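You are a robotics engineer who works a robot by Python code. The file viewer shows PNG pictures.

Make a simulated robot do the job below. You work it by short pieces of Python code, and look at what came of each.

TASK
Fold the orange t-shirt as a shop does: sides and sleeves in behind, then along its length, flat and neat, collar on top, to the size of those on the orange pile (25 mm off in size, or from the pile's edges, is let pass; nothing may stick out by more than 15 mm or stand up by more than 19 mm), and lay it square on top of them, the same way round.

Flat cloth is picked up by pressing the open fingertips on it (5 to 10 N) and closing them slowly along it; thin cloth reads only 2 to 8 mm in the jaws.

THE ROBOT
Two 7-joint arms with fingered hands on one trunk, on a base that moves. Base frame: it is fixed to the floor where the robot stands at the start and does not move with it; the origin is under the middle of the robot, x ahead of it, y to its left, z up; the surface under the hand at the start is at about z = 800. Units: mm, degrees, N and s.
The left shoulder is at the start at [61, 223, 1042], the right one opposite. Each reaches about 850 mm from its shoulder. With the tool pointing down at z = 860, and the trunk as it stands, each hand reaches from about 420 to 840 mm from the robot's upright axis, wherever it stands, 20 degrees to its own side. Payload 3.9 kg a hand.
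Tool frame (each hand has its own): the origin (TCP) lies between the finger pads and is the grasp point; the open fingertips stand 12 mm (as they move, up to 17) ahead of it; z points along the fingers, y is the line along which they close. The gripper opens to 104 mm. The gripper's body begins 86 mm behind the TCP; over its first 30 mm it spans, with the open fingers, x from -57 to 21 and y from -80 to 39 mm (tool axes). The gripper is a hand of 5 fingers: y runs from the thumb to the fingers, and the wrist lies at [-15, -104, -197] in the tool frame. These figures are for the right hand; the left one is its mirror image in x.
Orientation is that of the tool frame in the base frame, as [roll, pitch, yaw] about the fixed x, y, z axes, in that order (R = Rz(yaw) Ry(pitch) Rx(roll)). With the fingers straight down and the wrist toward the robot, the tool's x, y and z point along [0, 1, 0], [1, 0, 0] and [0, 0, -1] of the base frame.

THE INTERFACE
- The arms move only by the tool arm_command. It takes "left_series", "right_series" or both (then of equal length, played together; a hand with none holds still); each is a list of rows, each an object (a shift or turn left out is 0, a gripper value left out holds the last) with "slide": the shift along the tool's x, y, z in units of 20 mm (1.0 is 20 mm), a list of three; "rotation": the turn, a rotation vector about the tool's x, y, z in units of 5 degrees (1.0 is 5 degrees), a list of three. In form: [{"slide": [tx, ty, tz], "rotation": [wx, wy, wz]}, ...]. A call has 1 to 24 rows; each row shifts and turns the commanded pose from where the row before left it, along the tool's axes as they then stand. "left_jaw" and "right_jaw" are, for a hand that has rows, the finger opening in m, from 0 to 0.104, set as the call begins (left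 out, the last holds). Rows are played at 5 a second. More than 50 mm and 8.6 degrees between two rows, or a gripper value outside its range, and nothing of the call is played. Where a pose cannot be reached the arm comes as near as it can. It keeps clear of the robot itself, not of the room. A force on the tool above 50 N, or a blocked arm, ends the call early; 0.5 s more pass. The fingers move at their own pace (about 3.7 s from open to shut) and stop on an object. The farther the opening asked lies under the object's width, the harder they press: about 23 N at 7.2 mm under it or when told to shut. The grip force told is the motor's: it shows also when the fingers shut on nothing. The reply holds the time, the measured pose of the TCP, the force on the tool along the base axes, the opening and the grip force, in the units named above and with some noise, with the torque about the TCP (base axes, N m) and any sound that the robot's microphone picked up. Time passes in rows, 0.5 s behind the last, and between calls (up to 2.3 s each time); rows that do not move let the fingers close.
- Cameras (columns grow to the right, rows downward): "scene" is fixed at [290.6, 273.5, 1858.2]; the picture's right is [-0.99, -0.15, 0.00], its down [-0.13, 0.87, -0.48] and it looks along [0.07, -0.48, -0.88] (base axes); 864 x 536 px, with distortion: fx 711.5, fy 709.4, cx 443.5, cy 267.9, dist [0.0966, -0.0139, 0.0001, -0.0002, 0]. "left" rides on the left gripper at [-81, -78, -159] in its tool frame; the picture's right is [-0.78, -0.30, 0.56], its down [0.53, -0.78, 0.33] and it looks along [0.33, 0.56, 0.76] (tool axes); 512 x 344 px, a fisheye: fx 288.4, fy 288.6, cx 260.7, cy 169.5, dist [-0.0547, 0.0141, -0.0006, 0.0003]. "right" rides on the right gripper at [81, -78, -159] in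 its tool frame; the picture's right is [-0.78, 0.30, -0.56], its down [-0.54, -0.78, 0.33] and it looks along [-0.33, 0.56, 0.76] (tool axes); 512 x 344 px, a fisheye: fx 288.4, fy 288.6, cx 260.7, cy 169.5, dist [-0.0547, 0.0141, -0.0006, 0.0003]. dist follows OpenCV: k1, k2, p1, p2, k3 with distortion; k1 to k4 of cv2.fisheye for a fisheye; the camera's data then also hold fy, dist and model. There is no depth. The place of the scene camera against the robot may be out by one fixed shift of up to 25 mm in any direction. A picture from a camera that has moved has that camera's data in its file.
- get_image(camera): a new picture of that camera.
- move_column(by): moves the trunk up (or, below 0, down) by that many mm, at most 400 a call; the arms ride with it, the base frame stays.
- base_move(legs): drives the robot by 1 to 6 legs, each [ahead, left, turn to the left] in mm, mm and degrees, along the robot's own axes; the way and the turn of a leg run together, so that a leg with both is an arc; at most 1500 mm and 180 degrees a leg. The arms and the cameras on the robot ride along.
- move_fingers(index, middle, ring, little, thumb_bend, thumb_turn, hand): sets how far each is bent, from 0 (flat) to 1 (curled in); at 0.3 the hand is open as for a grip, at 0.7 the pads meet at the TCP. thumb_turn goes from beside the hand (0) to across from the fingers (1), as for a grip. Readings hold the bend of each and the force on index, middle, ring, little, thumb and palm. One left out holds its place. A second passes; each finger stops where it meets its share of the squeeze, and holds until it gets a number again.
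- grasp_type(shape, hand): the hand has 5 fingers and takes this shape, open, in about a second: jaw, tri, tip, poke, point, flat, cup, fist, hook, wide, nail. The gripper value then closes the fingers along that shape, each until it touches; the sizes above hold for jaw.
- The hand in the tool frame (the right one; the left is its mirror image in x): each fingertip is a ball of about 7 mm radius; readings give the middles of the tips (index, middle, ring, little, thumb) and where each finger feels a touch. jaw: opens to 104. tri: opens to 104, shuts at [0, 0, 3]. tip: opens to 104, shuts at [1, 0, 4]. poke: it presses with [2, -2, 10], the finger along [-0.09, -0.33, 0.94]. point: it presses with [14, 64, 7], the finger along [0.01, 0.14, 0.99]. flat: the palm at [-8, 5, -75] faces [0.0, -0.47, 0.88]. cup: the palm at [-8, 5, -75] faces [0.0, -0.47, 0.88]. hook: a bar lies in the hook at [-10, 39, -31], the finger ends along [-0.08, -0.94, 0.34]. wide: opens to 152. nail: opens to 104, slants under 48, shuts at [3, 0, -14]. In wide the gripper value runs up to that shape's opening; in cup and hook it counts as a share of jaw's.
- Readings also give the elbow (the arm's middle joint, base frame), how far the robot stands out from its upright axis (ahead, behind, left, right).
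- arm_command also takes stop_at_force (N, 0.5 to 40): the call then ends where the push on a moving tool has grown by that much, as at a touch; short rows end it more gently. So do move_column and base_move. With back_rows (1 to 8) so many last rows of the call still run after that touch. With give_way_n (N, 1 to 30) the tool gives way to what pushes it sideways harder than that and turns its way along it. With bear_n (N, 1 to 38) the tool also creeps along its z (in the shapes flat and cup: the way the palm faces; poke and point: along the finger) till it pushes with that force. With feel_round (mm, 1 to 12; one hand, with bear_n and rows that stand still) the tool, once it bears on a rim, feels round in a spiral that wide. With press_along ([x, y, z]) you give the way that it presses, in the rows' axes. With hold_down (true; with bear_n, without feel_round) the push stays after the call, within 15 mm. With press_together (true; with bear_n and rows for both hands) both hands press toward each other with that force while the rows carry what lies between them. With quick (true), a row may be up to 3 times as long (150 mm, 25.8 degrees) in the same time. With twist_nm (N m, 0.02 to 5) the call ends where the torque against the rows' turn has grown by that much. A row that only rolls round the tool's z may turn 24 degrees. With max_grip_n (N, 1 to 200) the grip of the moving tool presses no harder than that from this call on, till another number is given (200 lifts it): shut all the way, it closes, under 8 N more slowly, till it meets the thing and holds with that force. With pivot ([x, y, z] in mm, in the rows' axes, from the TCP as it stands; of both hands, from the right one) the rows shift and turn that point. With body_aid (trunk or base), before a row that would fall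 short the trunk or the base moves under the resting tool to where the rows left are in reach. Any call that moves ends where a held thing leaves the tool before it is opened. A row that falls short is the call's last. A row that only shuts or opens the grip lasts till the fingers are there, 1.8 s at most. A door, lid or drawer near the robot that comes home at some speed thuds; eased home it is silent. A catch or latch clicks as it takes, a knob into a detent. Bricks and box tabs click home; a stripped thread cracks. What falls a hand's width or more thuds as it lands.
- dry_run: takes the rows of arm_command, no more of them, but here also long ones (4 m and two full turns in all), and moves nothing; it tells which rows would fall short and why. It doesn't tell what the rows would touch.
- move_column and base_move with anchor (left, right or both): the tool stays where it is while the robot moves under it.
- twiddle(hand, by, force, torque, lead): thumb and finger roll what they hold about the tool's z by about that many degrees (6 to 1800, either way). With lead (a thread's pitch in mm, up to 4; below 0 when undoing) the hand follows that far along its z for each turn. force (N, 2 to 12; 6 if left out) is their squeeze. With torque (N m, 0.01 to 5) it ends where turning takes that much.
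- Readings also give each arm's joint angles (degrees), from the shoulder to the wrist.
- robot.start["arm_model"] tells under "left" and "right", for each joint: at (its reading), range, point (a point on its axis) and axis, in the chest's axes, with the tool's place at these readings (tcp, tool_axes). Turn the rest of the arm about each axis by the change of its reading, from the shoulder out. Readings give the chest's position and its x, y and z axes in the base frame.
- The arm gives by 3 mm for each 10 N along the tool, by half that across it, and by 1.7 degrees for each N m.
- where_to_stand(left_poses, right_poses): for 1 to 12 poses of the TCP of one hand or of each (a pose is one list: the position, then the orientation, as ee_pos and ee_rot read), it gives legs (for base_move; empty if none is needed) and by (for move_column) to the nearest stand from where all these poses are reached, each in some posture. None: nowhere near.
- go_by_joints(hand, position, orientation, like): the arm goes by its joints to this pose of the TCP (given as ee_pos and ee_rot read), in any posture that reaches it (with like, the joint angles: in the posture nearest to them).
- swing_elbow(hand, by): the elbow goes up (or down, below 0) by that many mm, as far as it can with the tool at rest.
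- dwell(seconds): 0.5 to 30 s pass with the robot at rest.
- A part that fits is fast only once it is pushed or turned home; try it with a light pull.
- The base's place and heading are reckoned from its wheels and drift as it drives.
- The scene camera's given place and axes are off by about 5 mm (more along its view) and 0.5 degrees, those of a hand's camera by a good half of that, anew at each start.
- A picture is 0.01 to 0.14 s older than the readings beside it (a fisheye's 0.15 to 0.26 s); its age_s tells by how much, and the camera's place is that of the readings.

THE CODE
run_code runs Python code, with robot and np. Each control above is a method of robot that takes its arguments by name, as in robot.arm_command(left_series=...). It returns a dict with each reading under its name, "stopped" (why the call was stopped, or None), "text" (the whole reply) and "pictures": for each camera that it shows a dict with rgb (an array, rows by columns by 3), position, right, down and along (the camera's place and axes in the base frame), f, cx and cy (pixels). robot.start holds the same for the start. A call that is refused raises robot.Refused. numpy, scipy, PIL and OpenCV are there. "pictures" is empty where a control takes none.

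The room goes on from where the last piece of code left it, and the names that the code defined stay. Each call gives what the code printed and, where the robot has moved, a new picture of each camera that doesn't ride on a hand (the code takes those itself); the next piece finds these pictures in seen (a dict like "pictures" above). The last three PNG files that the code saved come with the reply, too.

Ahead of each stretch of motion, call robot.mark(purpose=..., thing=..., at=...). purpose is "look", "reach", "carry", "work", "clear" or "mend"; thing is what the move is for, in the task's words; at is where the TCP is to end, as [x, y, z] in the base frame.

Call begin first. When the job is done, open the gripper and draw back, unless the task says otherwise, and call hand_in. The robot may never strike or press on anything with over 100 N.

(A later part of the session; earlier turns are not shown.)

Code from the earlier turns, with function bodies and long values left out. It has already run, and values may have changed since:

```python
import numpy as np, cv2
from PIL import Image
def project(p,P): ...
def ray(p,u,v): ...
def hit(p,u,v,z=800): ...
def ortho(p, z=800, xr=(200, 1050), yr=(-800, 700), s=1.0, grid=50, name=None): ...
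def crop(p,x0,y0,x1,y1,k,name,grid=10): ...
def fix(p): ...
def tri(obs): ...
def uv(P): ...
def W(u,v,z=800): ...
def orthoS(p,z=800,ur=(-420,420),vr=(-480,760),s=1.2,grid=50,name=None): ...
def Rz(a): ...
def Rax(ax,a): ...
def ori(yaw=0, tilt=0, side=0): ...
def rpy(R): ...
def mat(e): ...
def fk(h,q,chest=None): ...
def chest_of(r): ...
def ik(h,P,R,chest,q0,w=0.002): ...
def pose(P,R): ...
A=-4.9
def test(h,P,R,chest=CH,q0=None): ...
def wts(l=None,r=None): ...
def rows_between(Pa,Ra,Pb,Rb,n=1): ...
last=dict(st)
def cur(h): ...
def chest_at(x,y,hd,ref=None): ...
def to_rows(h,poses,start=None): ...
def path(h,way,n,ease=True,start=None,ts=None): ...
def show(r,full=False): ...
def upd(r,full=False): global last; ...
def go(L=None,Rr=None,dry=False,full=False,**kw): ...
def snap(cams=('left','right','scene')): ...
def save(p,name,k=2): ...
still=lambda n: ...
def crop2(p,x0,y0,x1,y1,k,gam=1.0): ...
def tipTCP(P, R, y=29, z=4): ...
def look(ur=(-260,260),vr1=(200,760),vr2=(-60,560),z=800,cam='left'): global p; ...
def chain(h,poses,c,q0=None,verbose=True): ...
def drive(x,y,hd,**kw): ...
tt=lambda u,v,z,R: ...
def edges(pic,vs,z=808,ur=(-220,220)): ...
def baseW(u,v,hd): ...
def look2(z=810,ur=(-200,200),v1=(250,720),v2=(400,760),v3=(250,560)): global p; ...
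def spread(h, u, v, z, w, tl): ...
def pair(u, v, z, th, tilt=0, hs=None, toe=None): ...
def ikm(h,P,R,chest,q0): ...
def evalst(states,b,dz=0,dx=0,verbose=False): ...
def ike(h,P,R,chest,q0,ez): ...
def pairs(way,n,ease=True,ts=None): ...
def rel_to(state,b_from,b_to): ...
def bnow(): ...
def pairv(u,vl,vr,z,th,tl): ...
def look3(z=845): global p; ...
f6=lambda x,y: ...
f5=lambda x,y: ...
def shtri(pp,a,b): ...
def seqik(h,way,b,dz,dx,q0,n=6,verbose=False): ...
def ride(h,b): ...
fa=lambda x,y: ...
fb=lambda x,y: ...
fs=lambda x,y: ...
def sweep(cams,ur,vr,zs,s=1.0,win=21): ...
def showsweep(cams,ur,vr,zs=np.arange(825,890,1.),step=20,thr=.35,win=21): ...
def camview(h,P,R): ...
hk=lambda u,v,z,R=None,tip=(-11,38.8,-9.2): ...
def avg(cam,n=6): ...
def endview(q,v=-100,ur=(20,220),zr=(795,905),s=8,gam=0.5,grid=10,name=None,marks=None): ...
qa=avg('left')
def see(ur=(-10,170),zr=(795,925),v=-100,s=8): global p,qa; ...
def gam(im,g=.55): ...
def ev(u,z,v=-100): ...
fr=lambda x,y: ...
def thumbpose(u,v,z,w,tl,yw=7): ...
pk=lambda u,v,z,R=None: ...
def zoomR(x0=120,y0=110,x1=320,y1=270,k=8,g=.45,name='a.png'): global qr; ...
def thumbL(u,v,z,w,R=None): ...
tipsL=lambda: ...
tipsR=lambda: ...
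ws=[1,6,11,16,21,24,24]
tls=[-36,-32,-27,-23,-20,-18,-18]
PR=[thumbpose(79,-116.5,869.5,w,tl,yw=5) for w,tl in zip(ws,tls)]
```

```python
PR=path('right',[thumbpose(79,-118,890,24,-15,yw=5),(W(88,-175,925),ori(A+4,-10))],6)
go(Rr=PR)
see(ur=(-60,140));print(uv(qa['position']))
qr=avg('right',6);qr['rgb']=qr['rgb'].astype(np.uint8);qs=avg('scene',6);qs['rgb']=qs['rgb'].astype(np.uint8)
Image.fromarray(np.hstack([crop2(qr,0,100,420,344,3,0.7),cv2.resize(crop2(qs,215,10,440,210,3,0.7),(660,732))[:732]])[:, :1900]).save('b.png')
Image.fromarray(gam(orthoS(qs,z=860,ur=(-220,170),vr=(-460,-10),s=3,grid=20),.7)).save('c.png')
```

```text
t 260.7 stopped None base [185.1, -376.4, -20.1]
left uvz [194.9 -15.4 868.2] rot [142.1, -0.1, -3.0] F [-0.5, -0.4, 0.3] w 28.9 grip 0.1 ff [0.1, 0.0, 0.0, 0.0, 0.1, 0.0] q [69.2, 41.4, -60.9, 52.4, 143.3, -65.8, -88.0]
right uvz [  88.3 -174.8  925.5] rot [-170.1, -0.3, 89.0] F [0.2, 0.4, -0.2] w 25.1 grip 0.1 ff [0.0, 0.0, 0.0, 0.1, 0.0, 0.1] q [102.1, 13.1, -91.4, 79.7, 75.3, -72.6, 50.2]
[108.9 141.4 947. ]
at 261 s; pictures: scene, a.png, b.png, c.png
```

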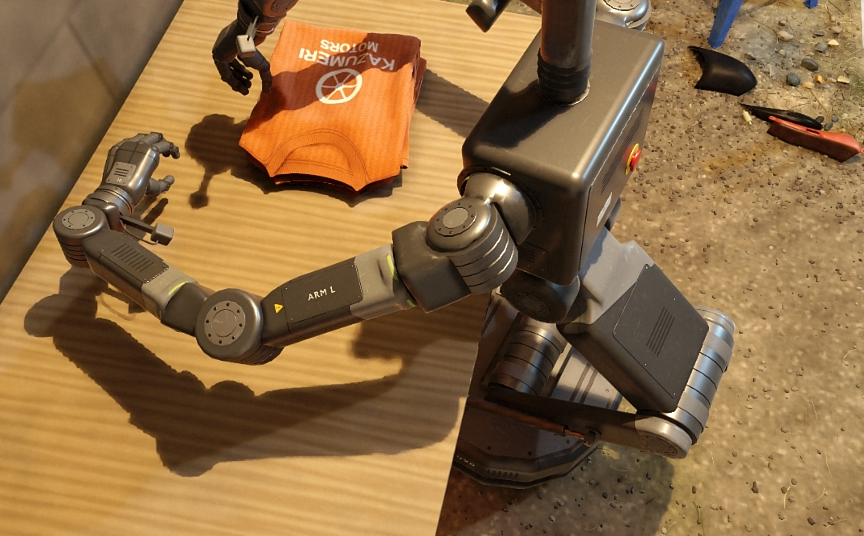

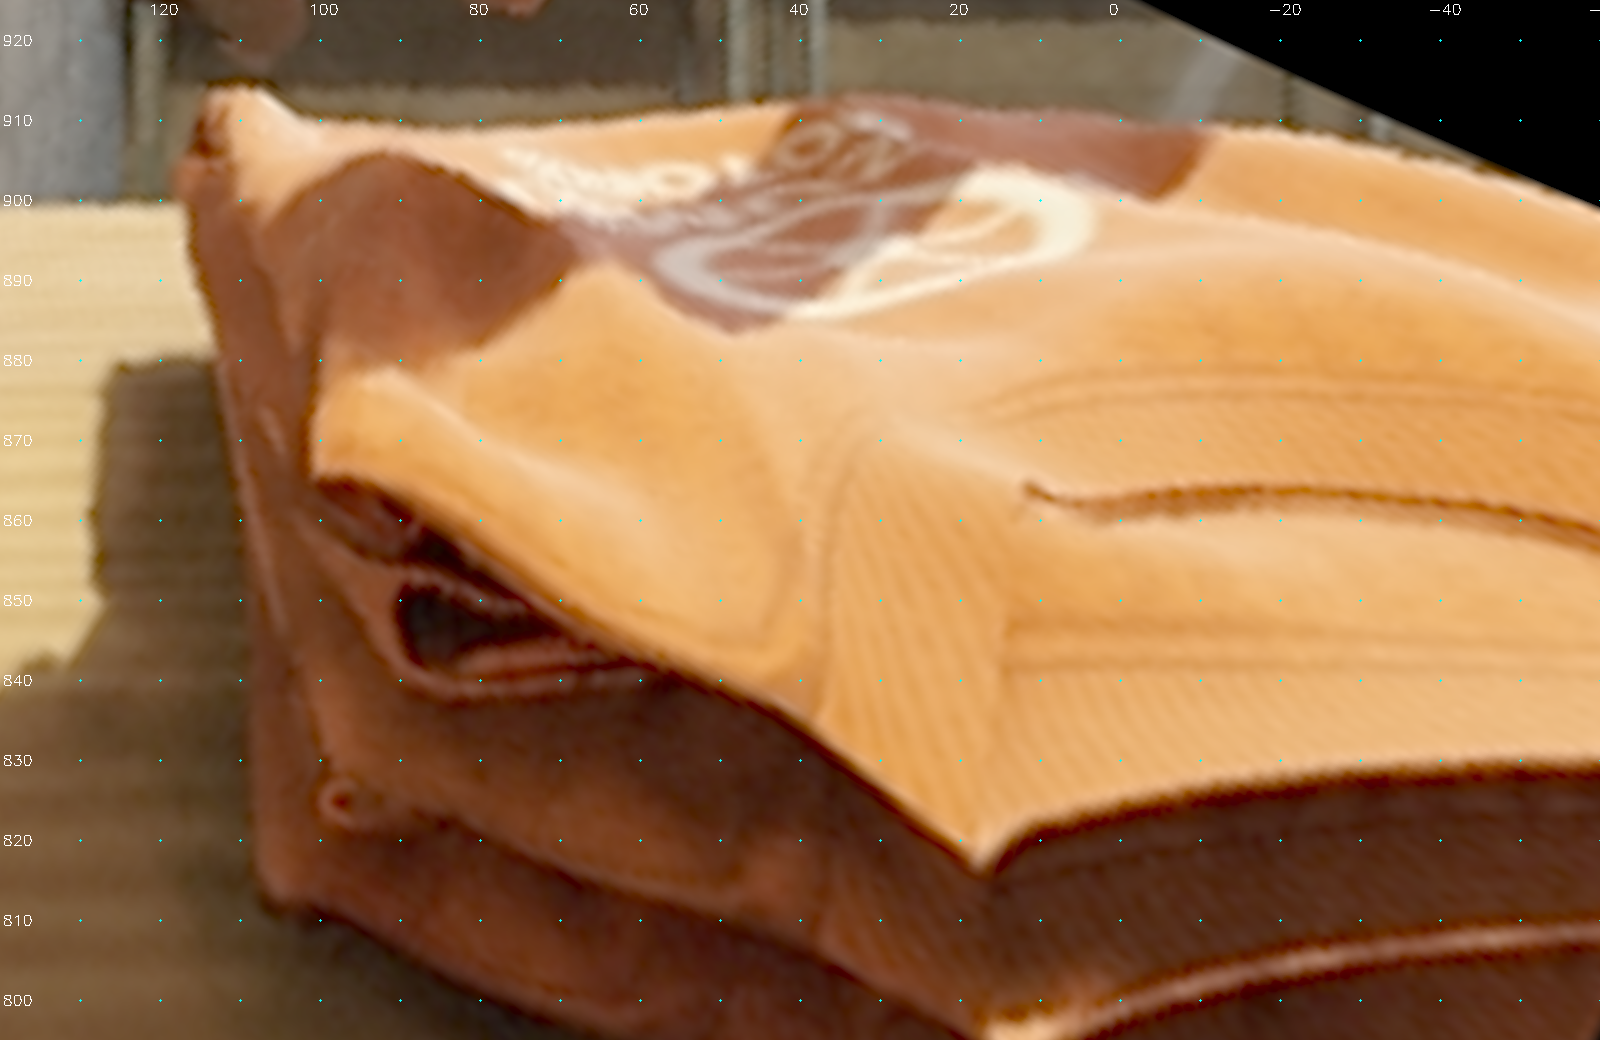

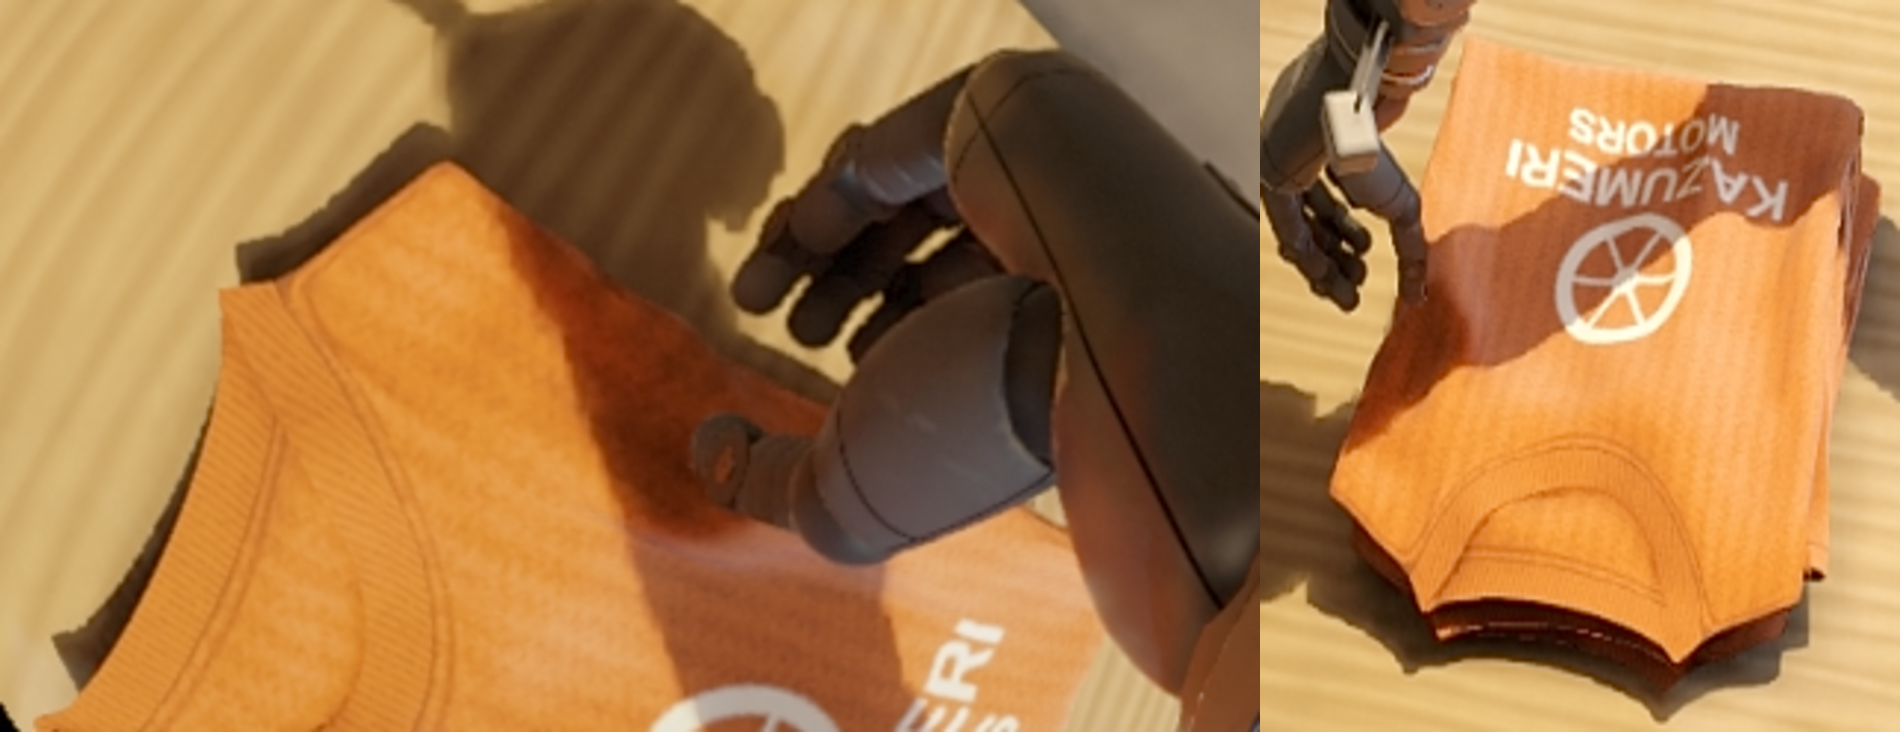

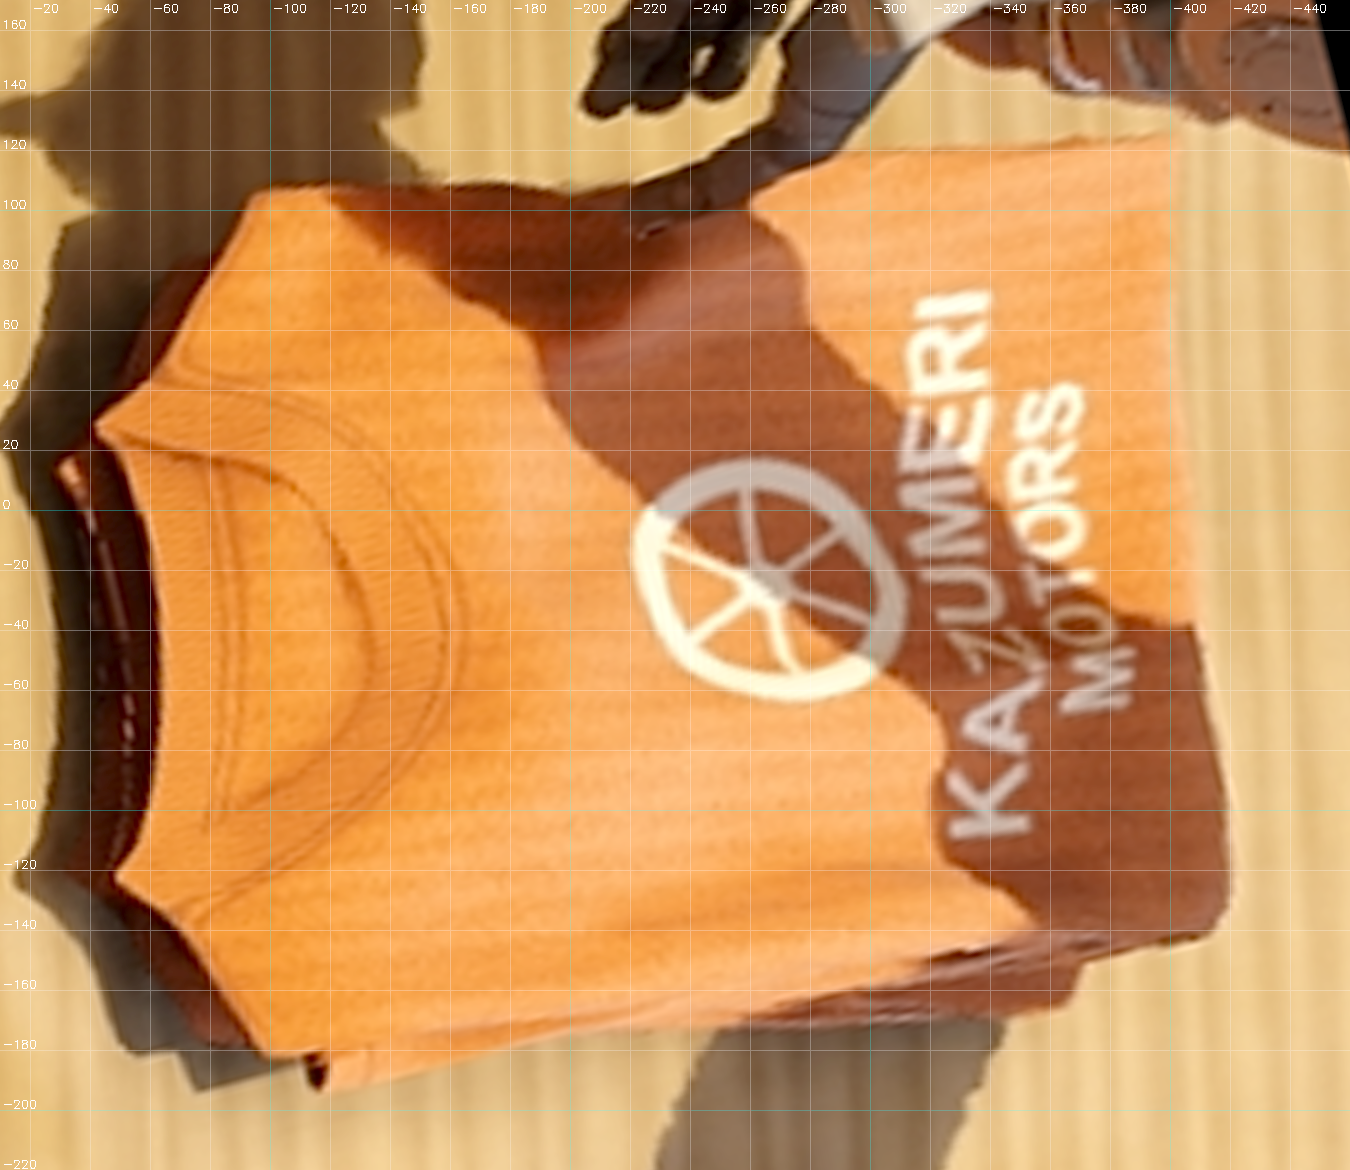

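```python
robot.mark(purpose='work',thing='orange t-shirt, pat it flat',at=[float(x) for x in W(40,-260,850)])
r=upd(robot.grasp_type(shape='flat',hand='right'));print(last['right_fingertips'])
nrm=np.array([0,-0.47,0.88]);alo=np.array([0,0.88,0.47])
for t in last['right_fingertips']: print(np.round([t[0],np.dot(t,alo),np.dot(t,nrm)],1))
qr2=avg('right',6);qr2['rgb']=qr2['rgb'].astype(np.uint8);save(qr2,'a.png')
```

```text
t 261.6 stopped None base [185.1, -376.4, -20.1]
left uvz [195.2 -15.  868.1] rot [142.1, -0.1, -2.9] F [-0.5, 0.0, 0.6] w 28.9 grip 0.0 ff [0.1, 0.0, 0.0, 0.0, 0.1, 0.1] q [69.2, 41.4, -60.9, 52.4, 143.3, -65.7, -88.0]
right uvz [  88.2 -174.5  925. ] rot [-170.0, -0.2, 89.1] F [0.5, 0.2, -0.1] w 96.1 grip 0.0 ff [0.1, 0.0, 0.0, 0.0, 0.0, 0.0] q [102.1, 13.1, -91.4, 79.6, 75.3, -72.7, 50.1]
[[11.2, 90.8, -19.1], [-11.0, 99.4, -12.7], [-31.0, 92.4, -19.2], [-53.7, 69.0, -29.8], [46.7, 52.9, -46.1]]
[ 11.2  70.9 -59.5]
[-11.   81.5 -57.9]
[-31.   72.3 -60.3]
[-53.7  46.7 -58.7]
[ 46.7  24.9 -65.4]
at 262 s; pictures: scene, a.png
```

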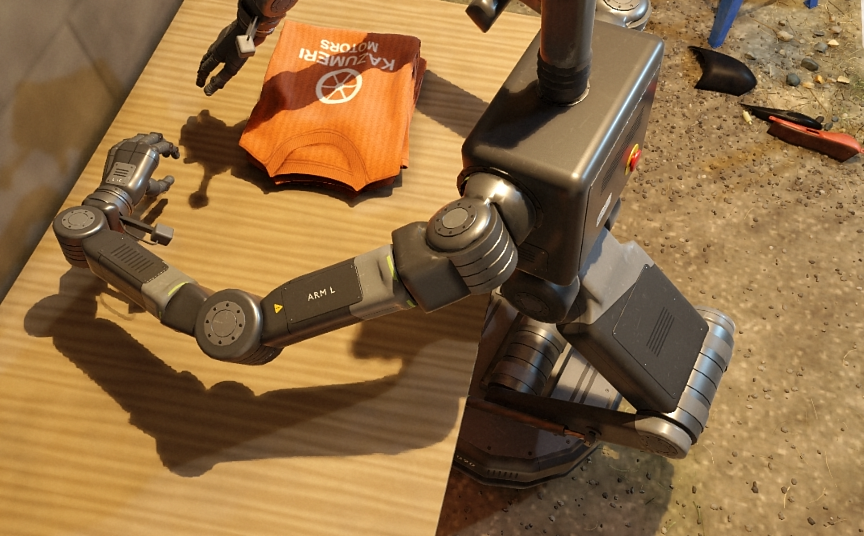

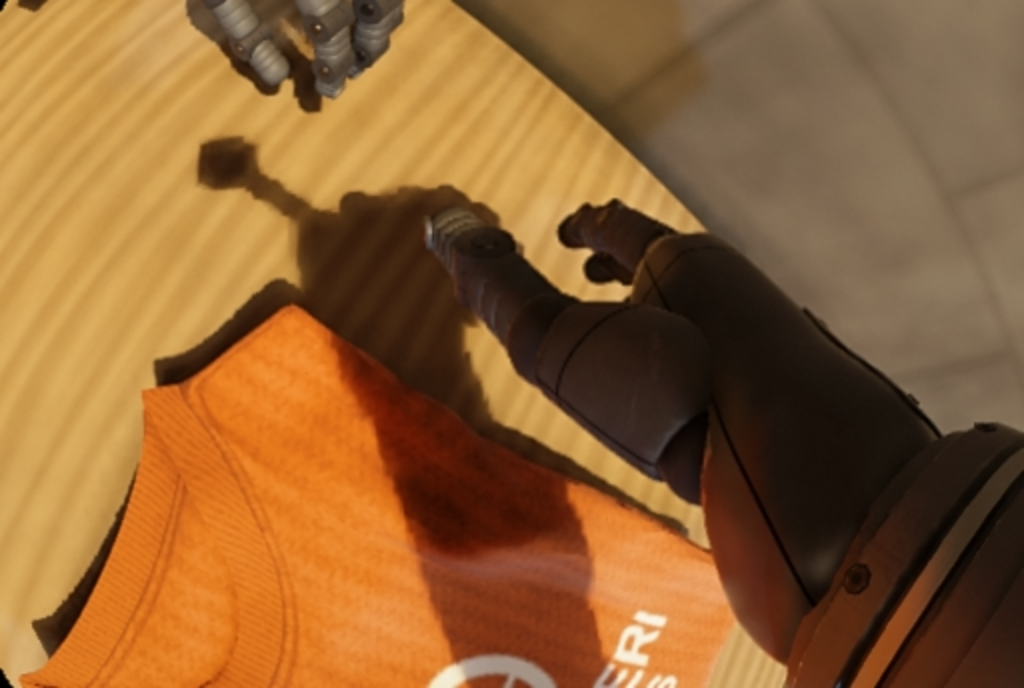

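```python
tipF=np.array(last['right_fingertips'][1])
def fl(u,v,z,yw=5,tl=27,sd=0):
    R=ori(A+yw,tl,sd);return W(u,v,z)-R@tipF,R
PR=path('right',[fl(110,-205,925,5,10),fl(92,-212,896)],9)
PD=path('right',[fl(92,-212,856)],12,ease=False,start=PR[-1])
go(Rr=PR+PD,dry=True)
```

```text
every row is in reach
right fingertips at the last pose, as now bent (base frame): [[715.0, -555.0, 858.0], [725.0, -577.0, 857.0], [716.0, -598.0, 858.0], [690.0, -621.0, 858.0], [668.0, -521.0, 865.0]]
at 262 s; pictures: scene
```

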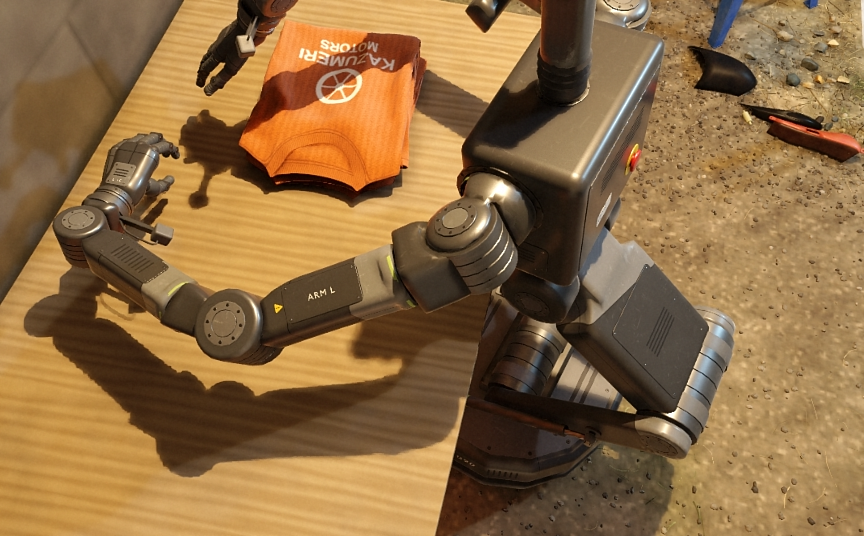

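```python
go(Rr=PR);print(uv(last['right_elbow']))
pE=snap()
if last['right_elbow'][2]>960:
    go(Rr=path('right',[fl(92,-212,856)],12,ease=False),stop_at_force=9)
print(tipsR(),uv(last['right_elbow']))
see(ur=(-60,140))
```

```text
t 264.0 stopped None base [185.1, -376.4, -20.1]
left uvz [194.9 -15.3 868.2] rot [142.1, -0.1, -3.0] F [-0.6, -0.2, 0.6] w 28.9 grip 0.1 ff [0.1, 0.0, 0.1, 0.0, 0.0, 0.0] q [69.3, 41.4, -60.9, 52.3, 143.3, -65.8, -87.9]
right uvz [   8.1 -208.6  839.6] rot [153.1, 0.1, 90.2] F [0.2, 0.1, -0.2] w 0.0 grip 0.0 ff [0.1, 0.0, 0.0, 0.1, 0.0, 0.1] q [83.9, 35.5, -103.2, 122.8, 3.9, -67.2, 91.7]
[-268.6 -520.3 1035. ]
t 266.9 stopped None base [185.1, -376.4, -20.1]
left uvz [194.9 -15.2 868.1] rot [142.1, -0.1, -2.9] F [-0.6, -0.2, 0.5] w 28.9 grip 0.1 ff [0.0, 0.1, 0.1, 0.0, 0.0, 0.1] q [69.3, 41.4, -60.9, 52.3, 143.3, -65.8, -87.9]
right uvz [   9.4 -209.1  800.3] rot [152.7, 0.1, 90.2] F [0.1, 0.0, 0.9] w 0.0 grip 0.1 ff [0.0, 0.0, 0.1, 0.0, 0.0, 0.0] q [79.2, 34.6, -105.5, 118.9, -3.2, -65.1, 94.5]
[array([  82.3, -190.4,  866.9]), array([  95.5, -211. ,  866.4]), array([  87.6, -235.2,  866.6]), array([  65.7, -259.3,  867.2]), array([  33.8, -166.2,  868.3])] [-271.  -514.5 1012. ]
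at 267 s; pictures: scene, a.png, b.png
```

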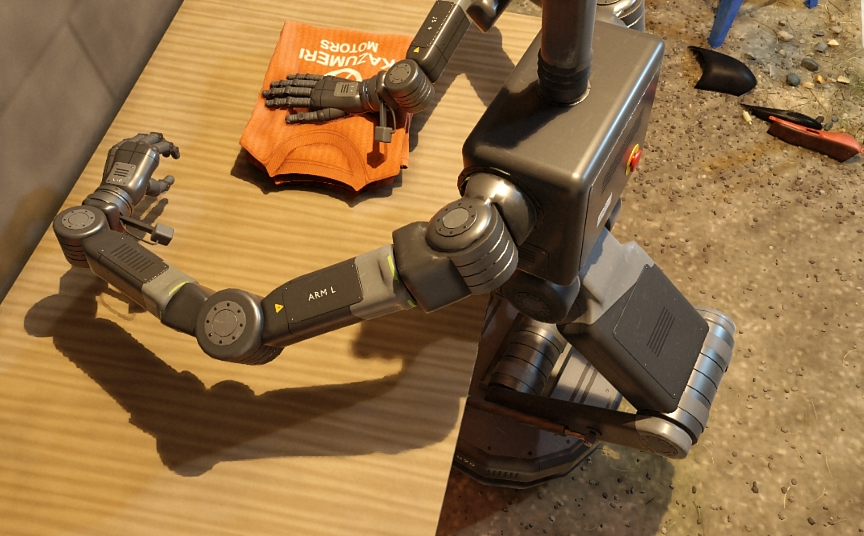

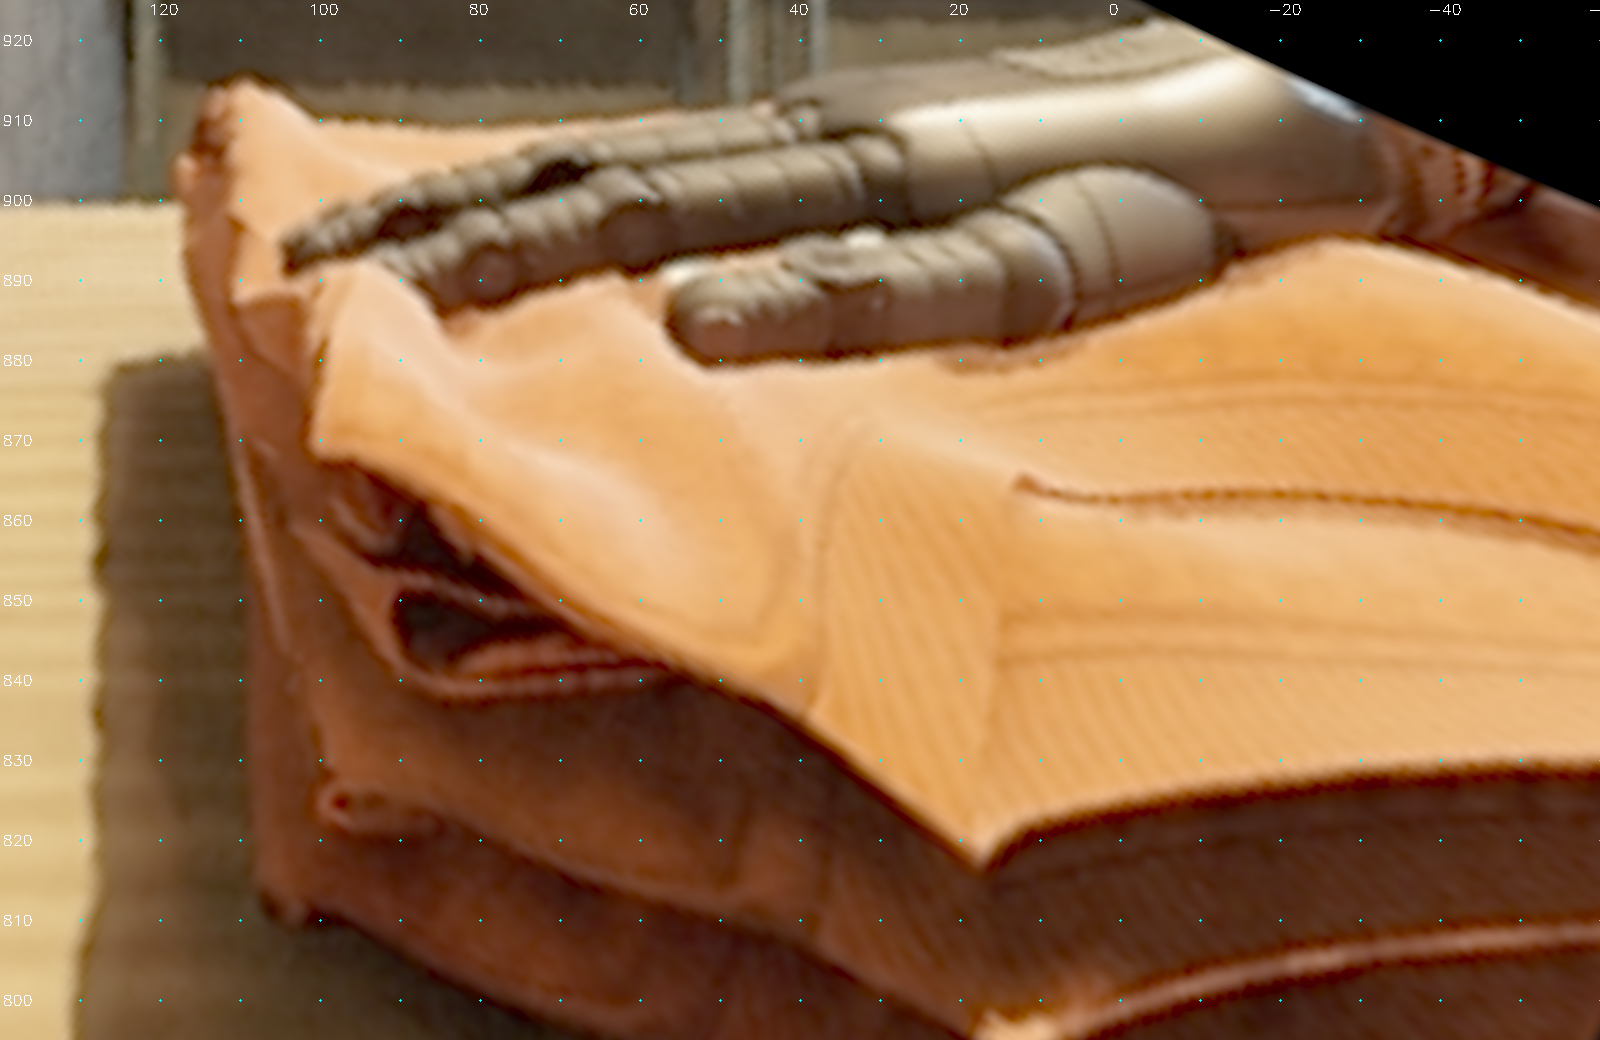

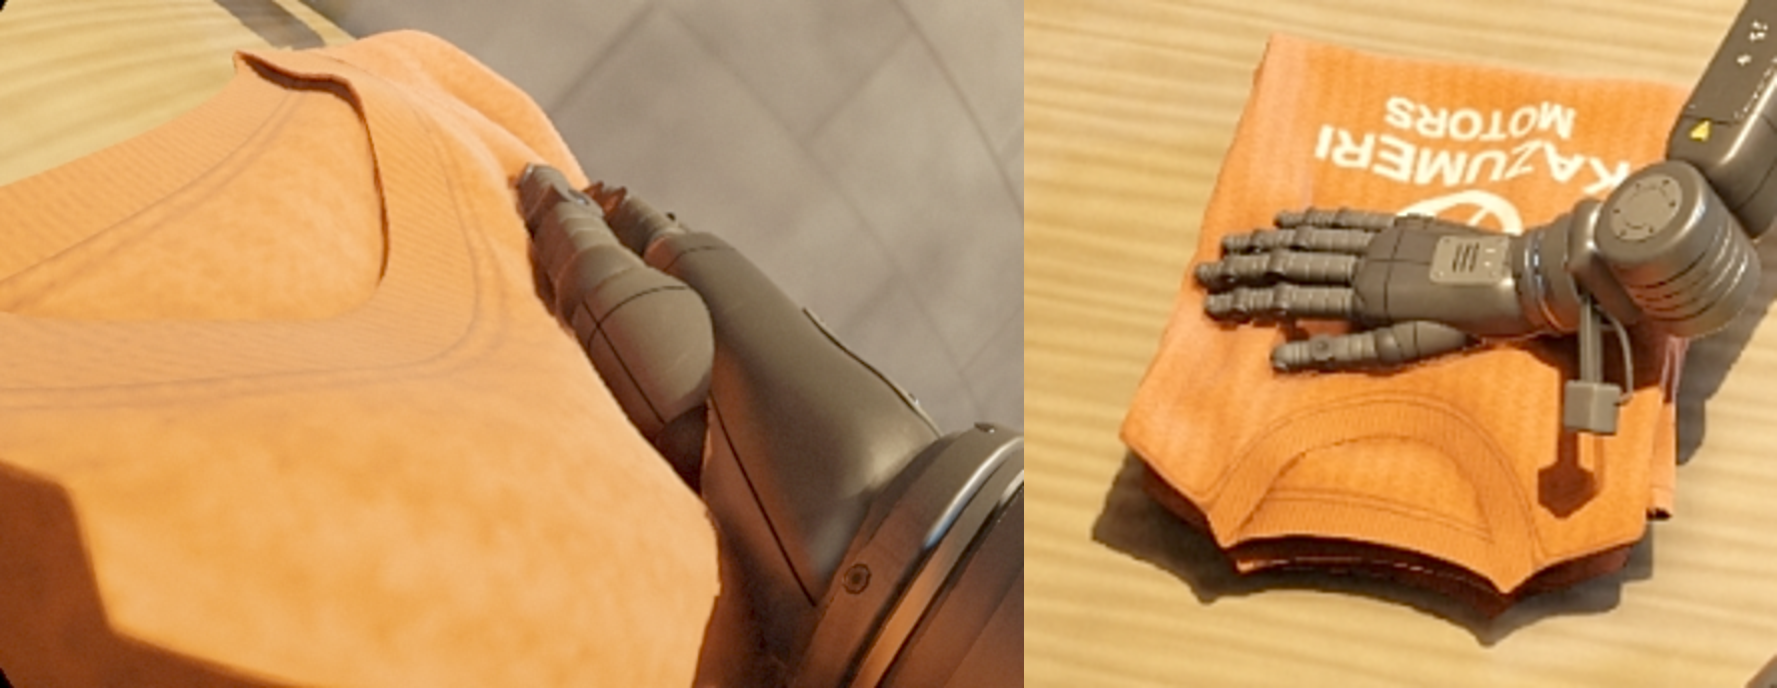

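```python
tipF=np.array(last['right_fingertips'][1]);print(last['right_fingertips'])
go(Rr=path('right',[fl(95.5,-211,853)],7,ease=False),stop_at_force=11)
print(tipsR())
PR=path('right',[fl(95.5,-211,895),fl(96,-190,905)],6)
go(Rr=PR)
see(ur=(-60,140))
```

```text
[[12.0, 96.6, -25.1], [-9.7, 106.4, -19.5], [-33.1, 97.5, -24.2], [-55.2, 76.5, -35.7], [40.4, 56.2, -47.6]]
t 269.1 stopped None base [185.0, -376.4, -20.1]
left uvz [194.6 -15.2 868.3] rot [142.1, -0.1, -3.0] F [-0.4, -0.3, 0.4] w 28.9 grip 0.2 ff [0.0, 0.0, 0.0, 0.0, 0.0, 0.1] q [69.3, 41.3, -60.9, 52.1, 143.3, -65.9, -88.0]
right uvz [   8.7 -208.8  790. ] rot [152.8, 0.1, 90.1] F [-0.4, -0.4, 6.0] w 0.0 grip 0.1 ff [0.0, 0.0, 0.1, 0.1, 0.1, 0.0] q [77.7, 34.3, -105.5, 117.8, -4.7, -64.8, 94.9]
[array([  81.8, -190.3,  856.5]), array([  95.7, -211.7,  855.9]), array([  86.6, -236.2,  855.2]), array([  63.9, -258.7,  857.2]), array([  34.6, -164.8,  857.5])]
t 270.9 stopped None base [185.1, -376.4, -20.1]
left uvz [195.  -15.2 868.2] rot [142.1, -0.1, -3.0] F [-0.6, -0.6, 0.6] w 28.9 grip 0.0 ff [0.0, 0.1, 0.1, 0.0, 0.0, 0.1] q [69.3, 41.4, -60.9, 52.3, 143.3, -65.8, -87.9]
right uvz [   9.2 -187.3  835.9] rot [153.3, -0.4, 90.1] F [0.1, 0.6, -0.7] w 0.0 grip 0.0 ff [0.1, 0.1, 0.0, 0.0, 0.0, 0.0] q [82.7, 31.7, -102.6, 121.6, 3.9, -69.8, 92.2]
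at 271 s; pictures: scene, a.png, b.png
```

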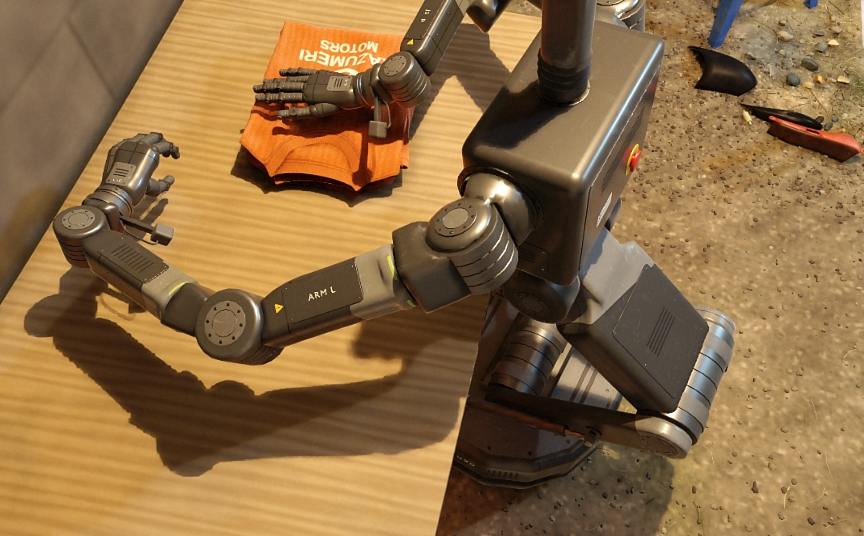

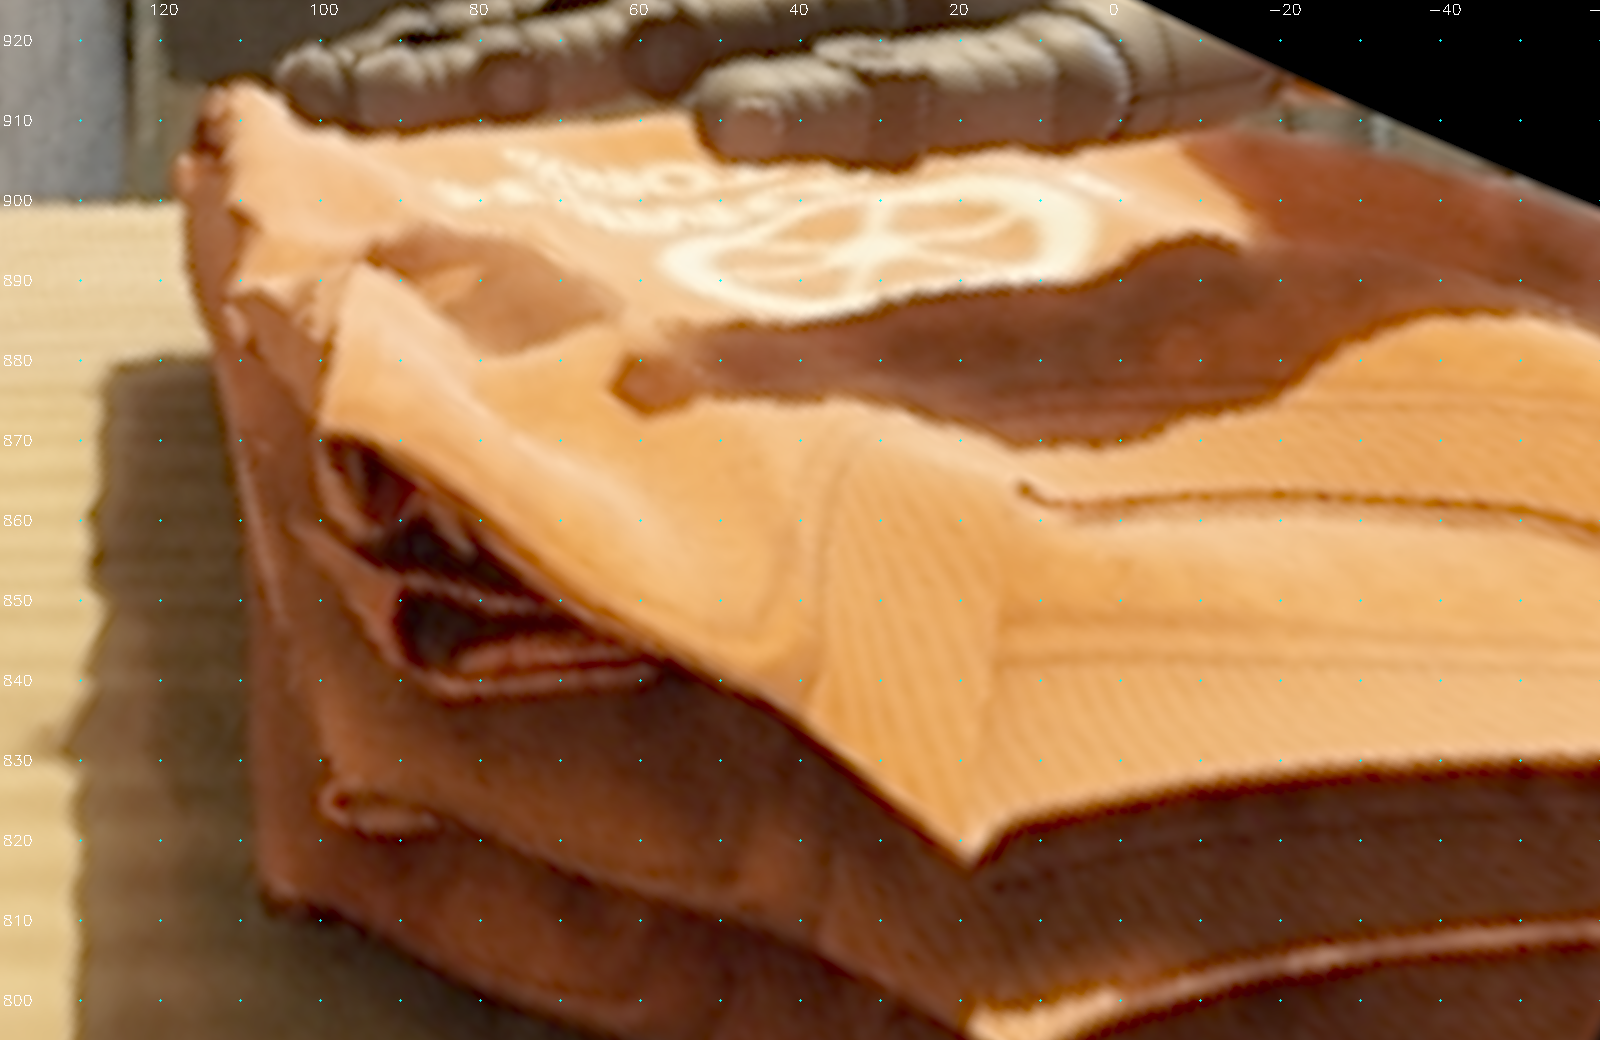

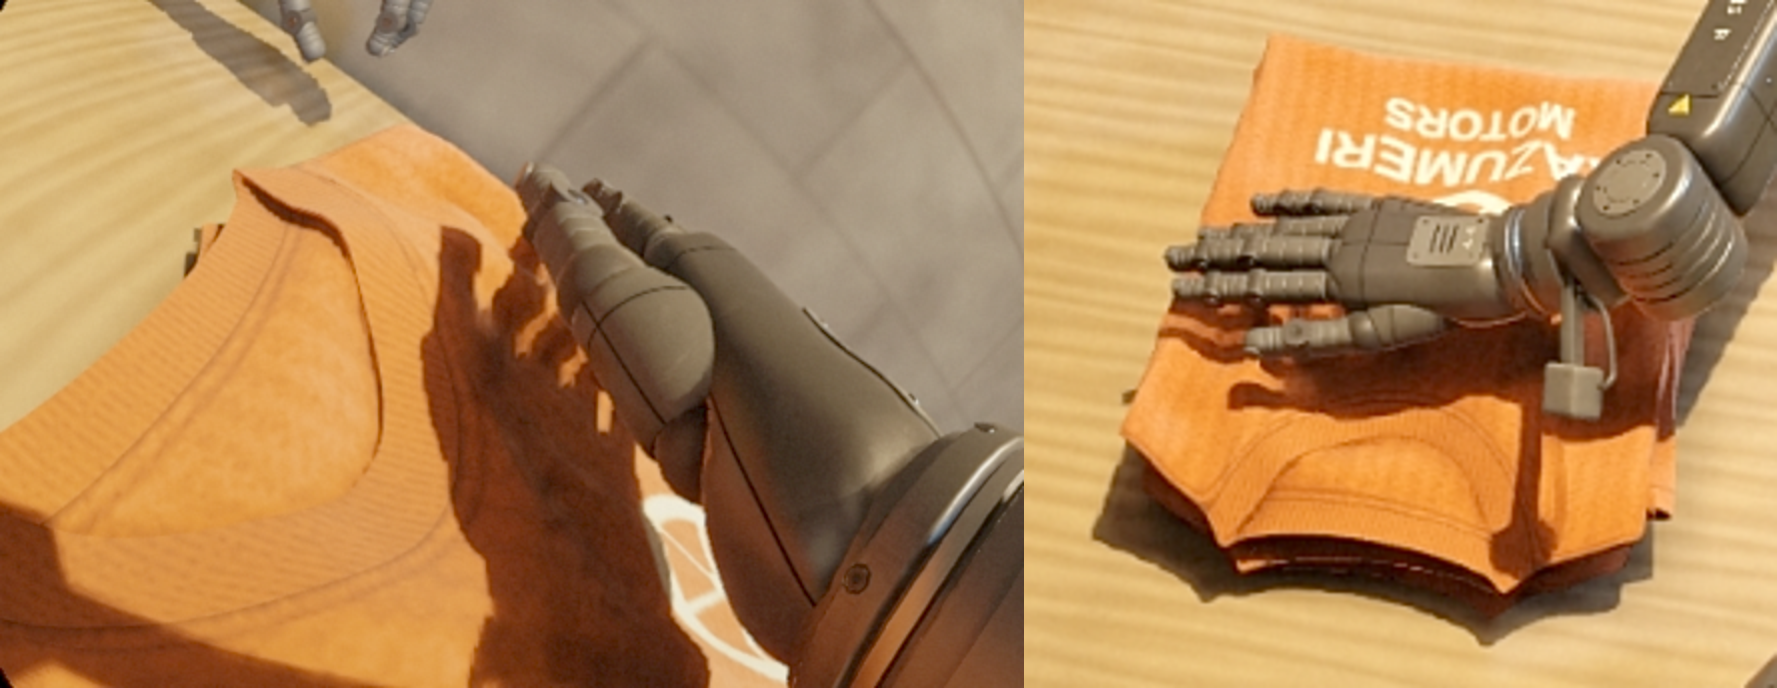

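```python
def pat(u,v,yw=5,tl=27,sd=0,z0=900,z1=850,F=13,n=5,via=None):
    way=(via or [])+[fl(u,v,z0,yw,tl,sd),fl(u,v,872,yw,tl,sd)]
    go(Rr=path('right',way,n+3))
    go(Rr=path('right',[fl(u,v,z1,yw,tl,sd)],6,ease=False),stop_at_force=F)
    print('   pressed',tipsR()[1],last['right_ft_force'],uv(last['right_elbow']))
    go(Rr=path('right',[fl(u,v,z0,yw,tl,sd)],3,ease=False))
go(Rr=[fl(103,-138,900),fl(103,-138,850)],dry=True)
pat(103,-138,n=4)
see(ur=(-60,140))
```

```text
every row is in reach
right fingertips at the last pose, as now bent (base frame): [[732.0, -483.0, 852.0], [742.0, -505.0, 849.0], [731.0, -527.0, 845.0], [708.0, -550.0, 851.0], [685.0, -454.0, 851.0]]
t 272.6 stopped None base [185.1, -376.4, -20.1]
left uvz [195.  -15.1 868.1] rot [142.1, -0.1, -3.0] F [-0.7, -0.5, 0.5] w 28.9 grip 0.1 ff [0.0, 0.0, 0.0, 0.1, 0.1, 0.1] q [69.3, 41.4, -61.0, 52.2, 143.3, -65.8, -88.0]
right uvz [  16.2 -136.1  806.2] rot [152.9, 0.1, 90.1] F [0.2, 0.3, 0.2] w 0.0 grip 0.2 ff [0.0, 0.0, 0.0, 0.0, 0.1, 0.1] q [78.8, 21.5, -104.1, 114.8, 0.3, -73.9, 94.6]
t 274.4 stopped None base [185.1, -376.4, -20.1]
left uvz [194.8 -15.  868.2] rot [142.1, -0.1, -3.0] F [-0.4, -0.4, 0.5] w 28.9 grip 0.1 ff [0.0, 0.1, 0.0, 0.0, 0.0, 0.0] q [69.3, 41.4, -61.0, 52.2, 143.3, -65.9, -87.9]
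right uvz [  18.1 -136.   787.4] rot [152.6, 0.2, 89.9] F [0.8, -0.2, 6.0] w 96.1 grip 0.1 ff [0.0, 0.0, 0.0, 0.0, 0.2, 0.0] q [77.3, 20.8, -105.9, 112.4, -2.6, -72.7, 96.5]
   pressed [ 104.6 -139.7  854.3] [0.8, -0.2, 6.0] [-226.1 -453.5  992. ]
t 275.9 stopped None base [185.1, -376.4, -20.1]
left uvz [195.  -15.3 868.2] rot [142.1, -0.1, -3.0] F [-0.8, -0.1, 0.5] w 28.9 grip 0.1 ff [0.1, 0.0, 0.0, 0.1, 0.0, 0.0] q [69.3, 41.4, -60.9, 52.3, 143.3, -65.8, -87.9]
right uvz [  16.1 -136.4  831.6] rot [153.5, 0.0, 90.2] F [0.3, 0.0, -0.2] w 96.1 grip 0.0 ff [0.0, 0.0, 0.1, 0.0, 0.0, 0.0] q [82.1, 21.9, -102.5, 117.1, 4.9, -74.8, 93.2]
at 276 s; pictures: scene, a.png, b.png
```

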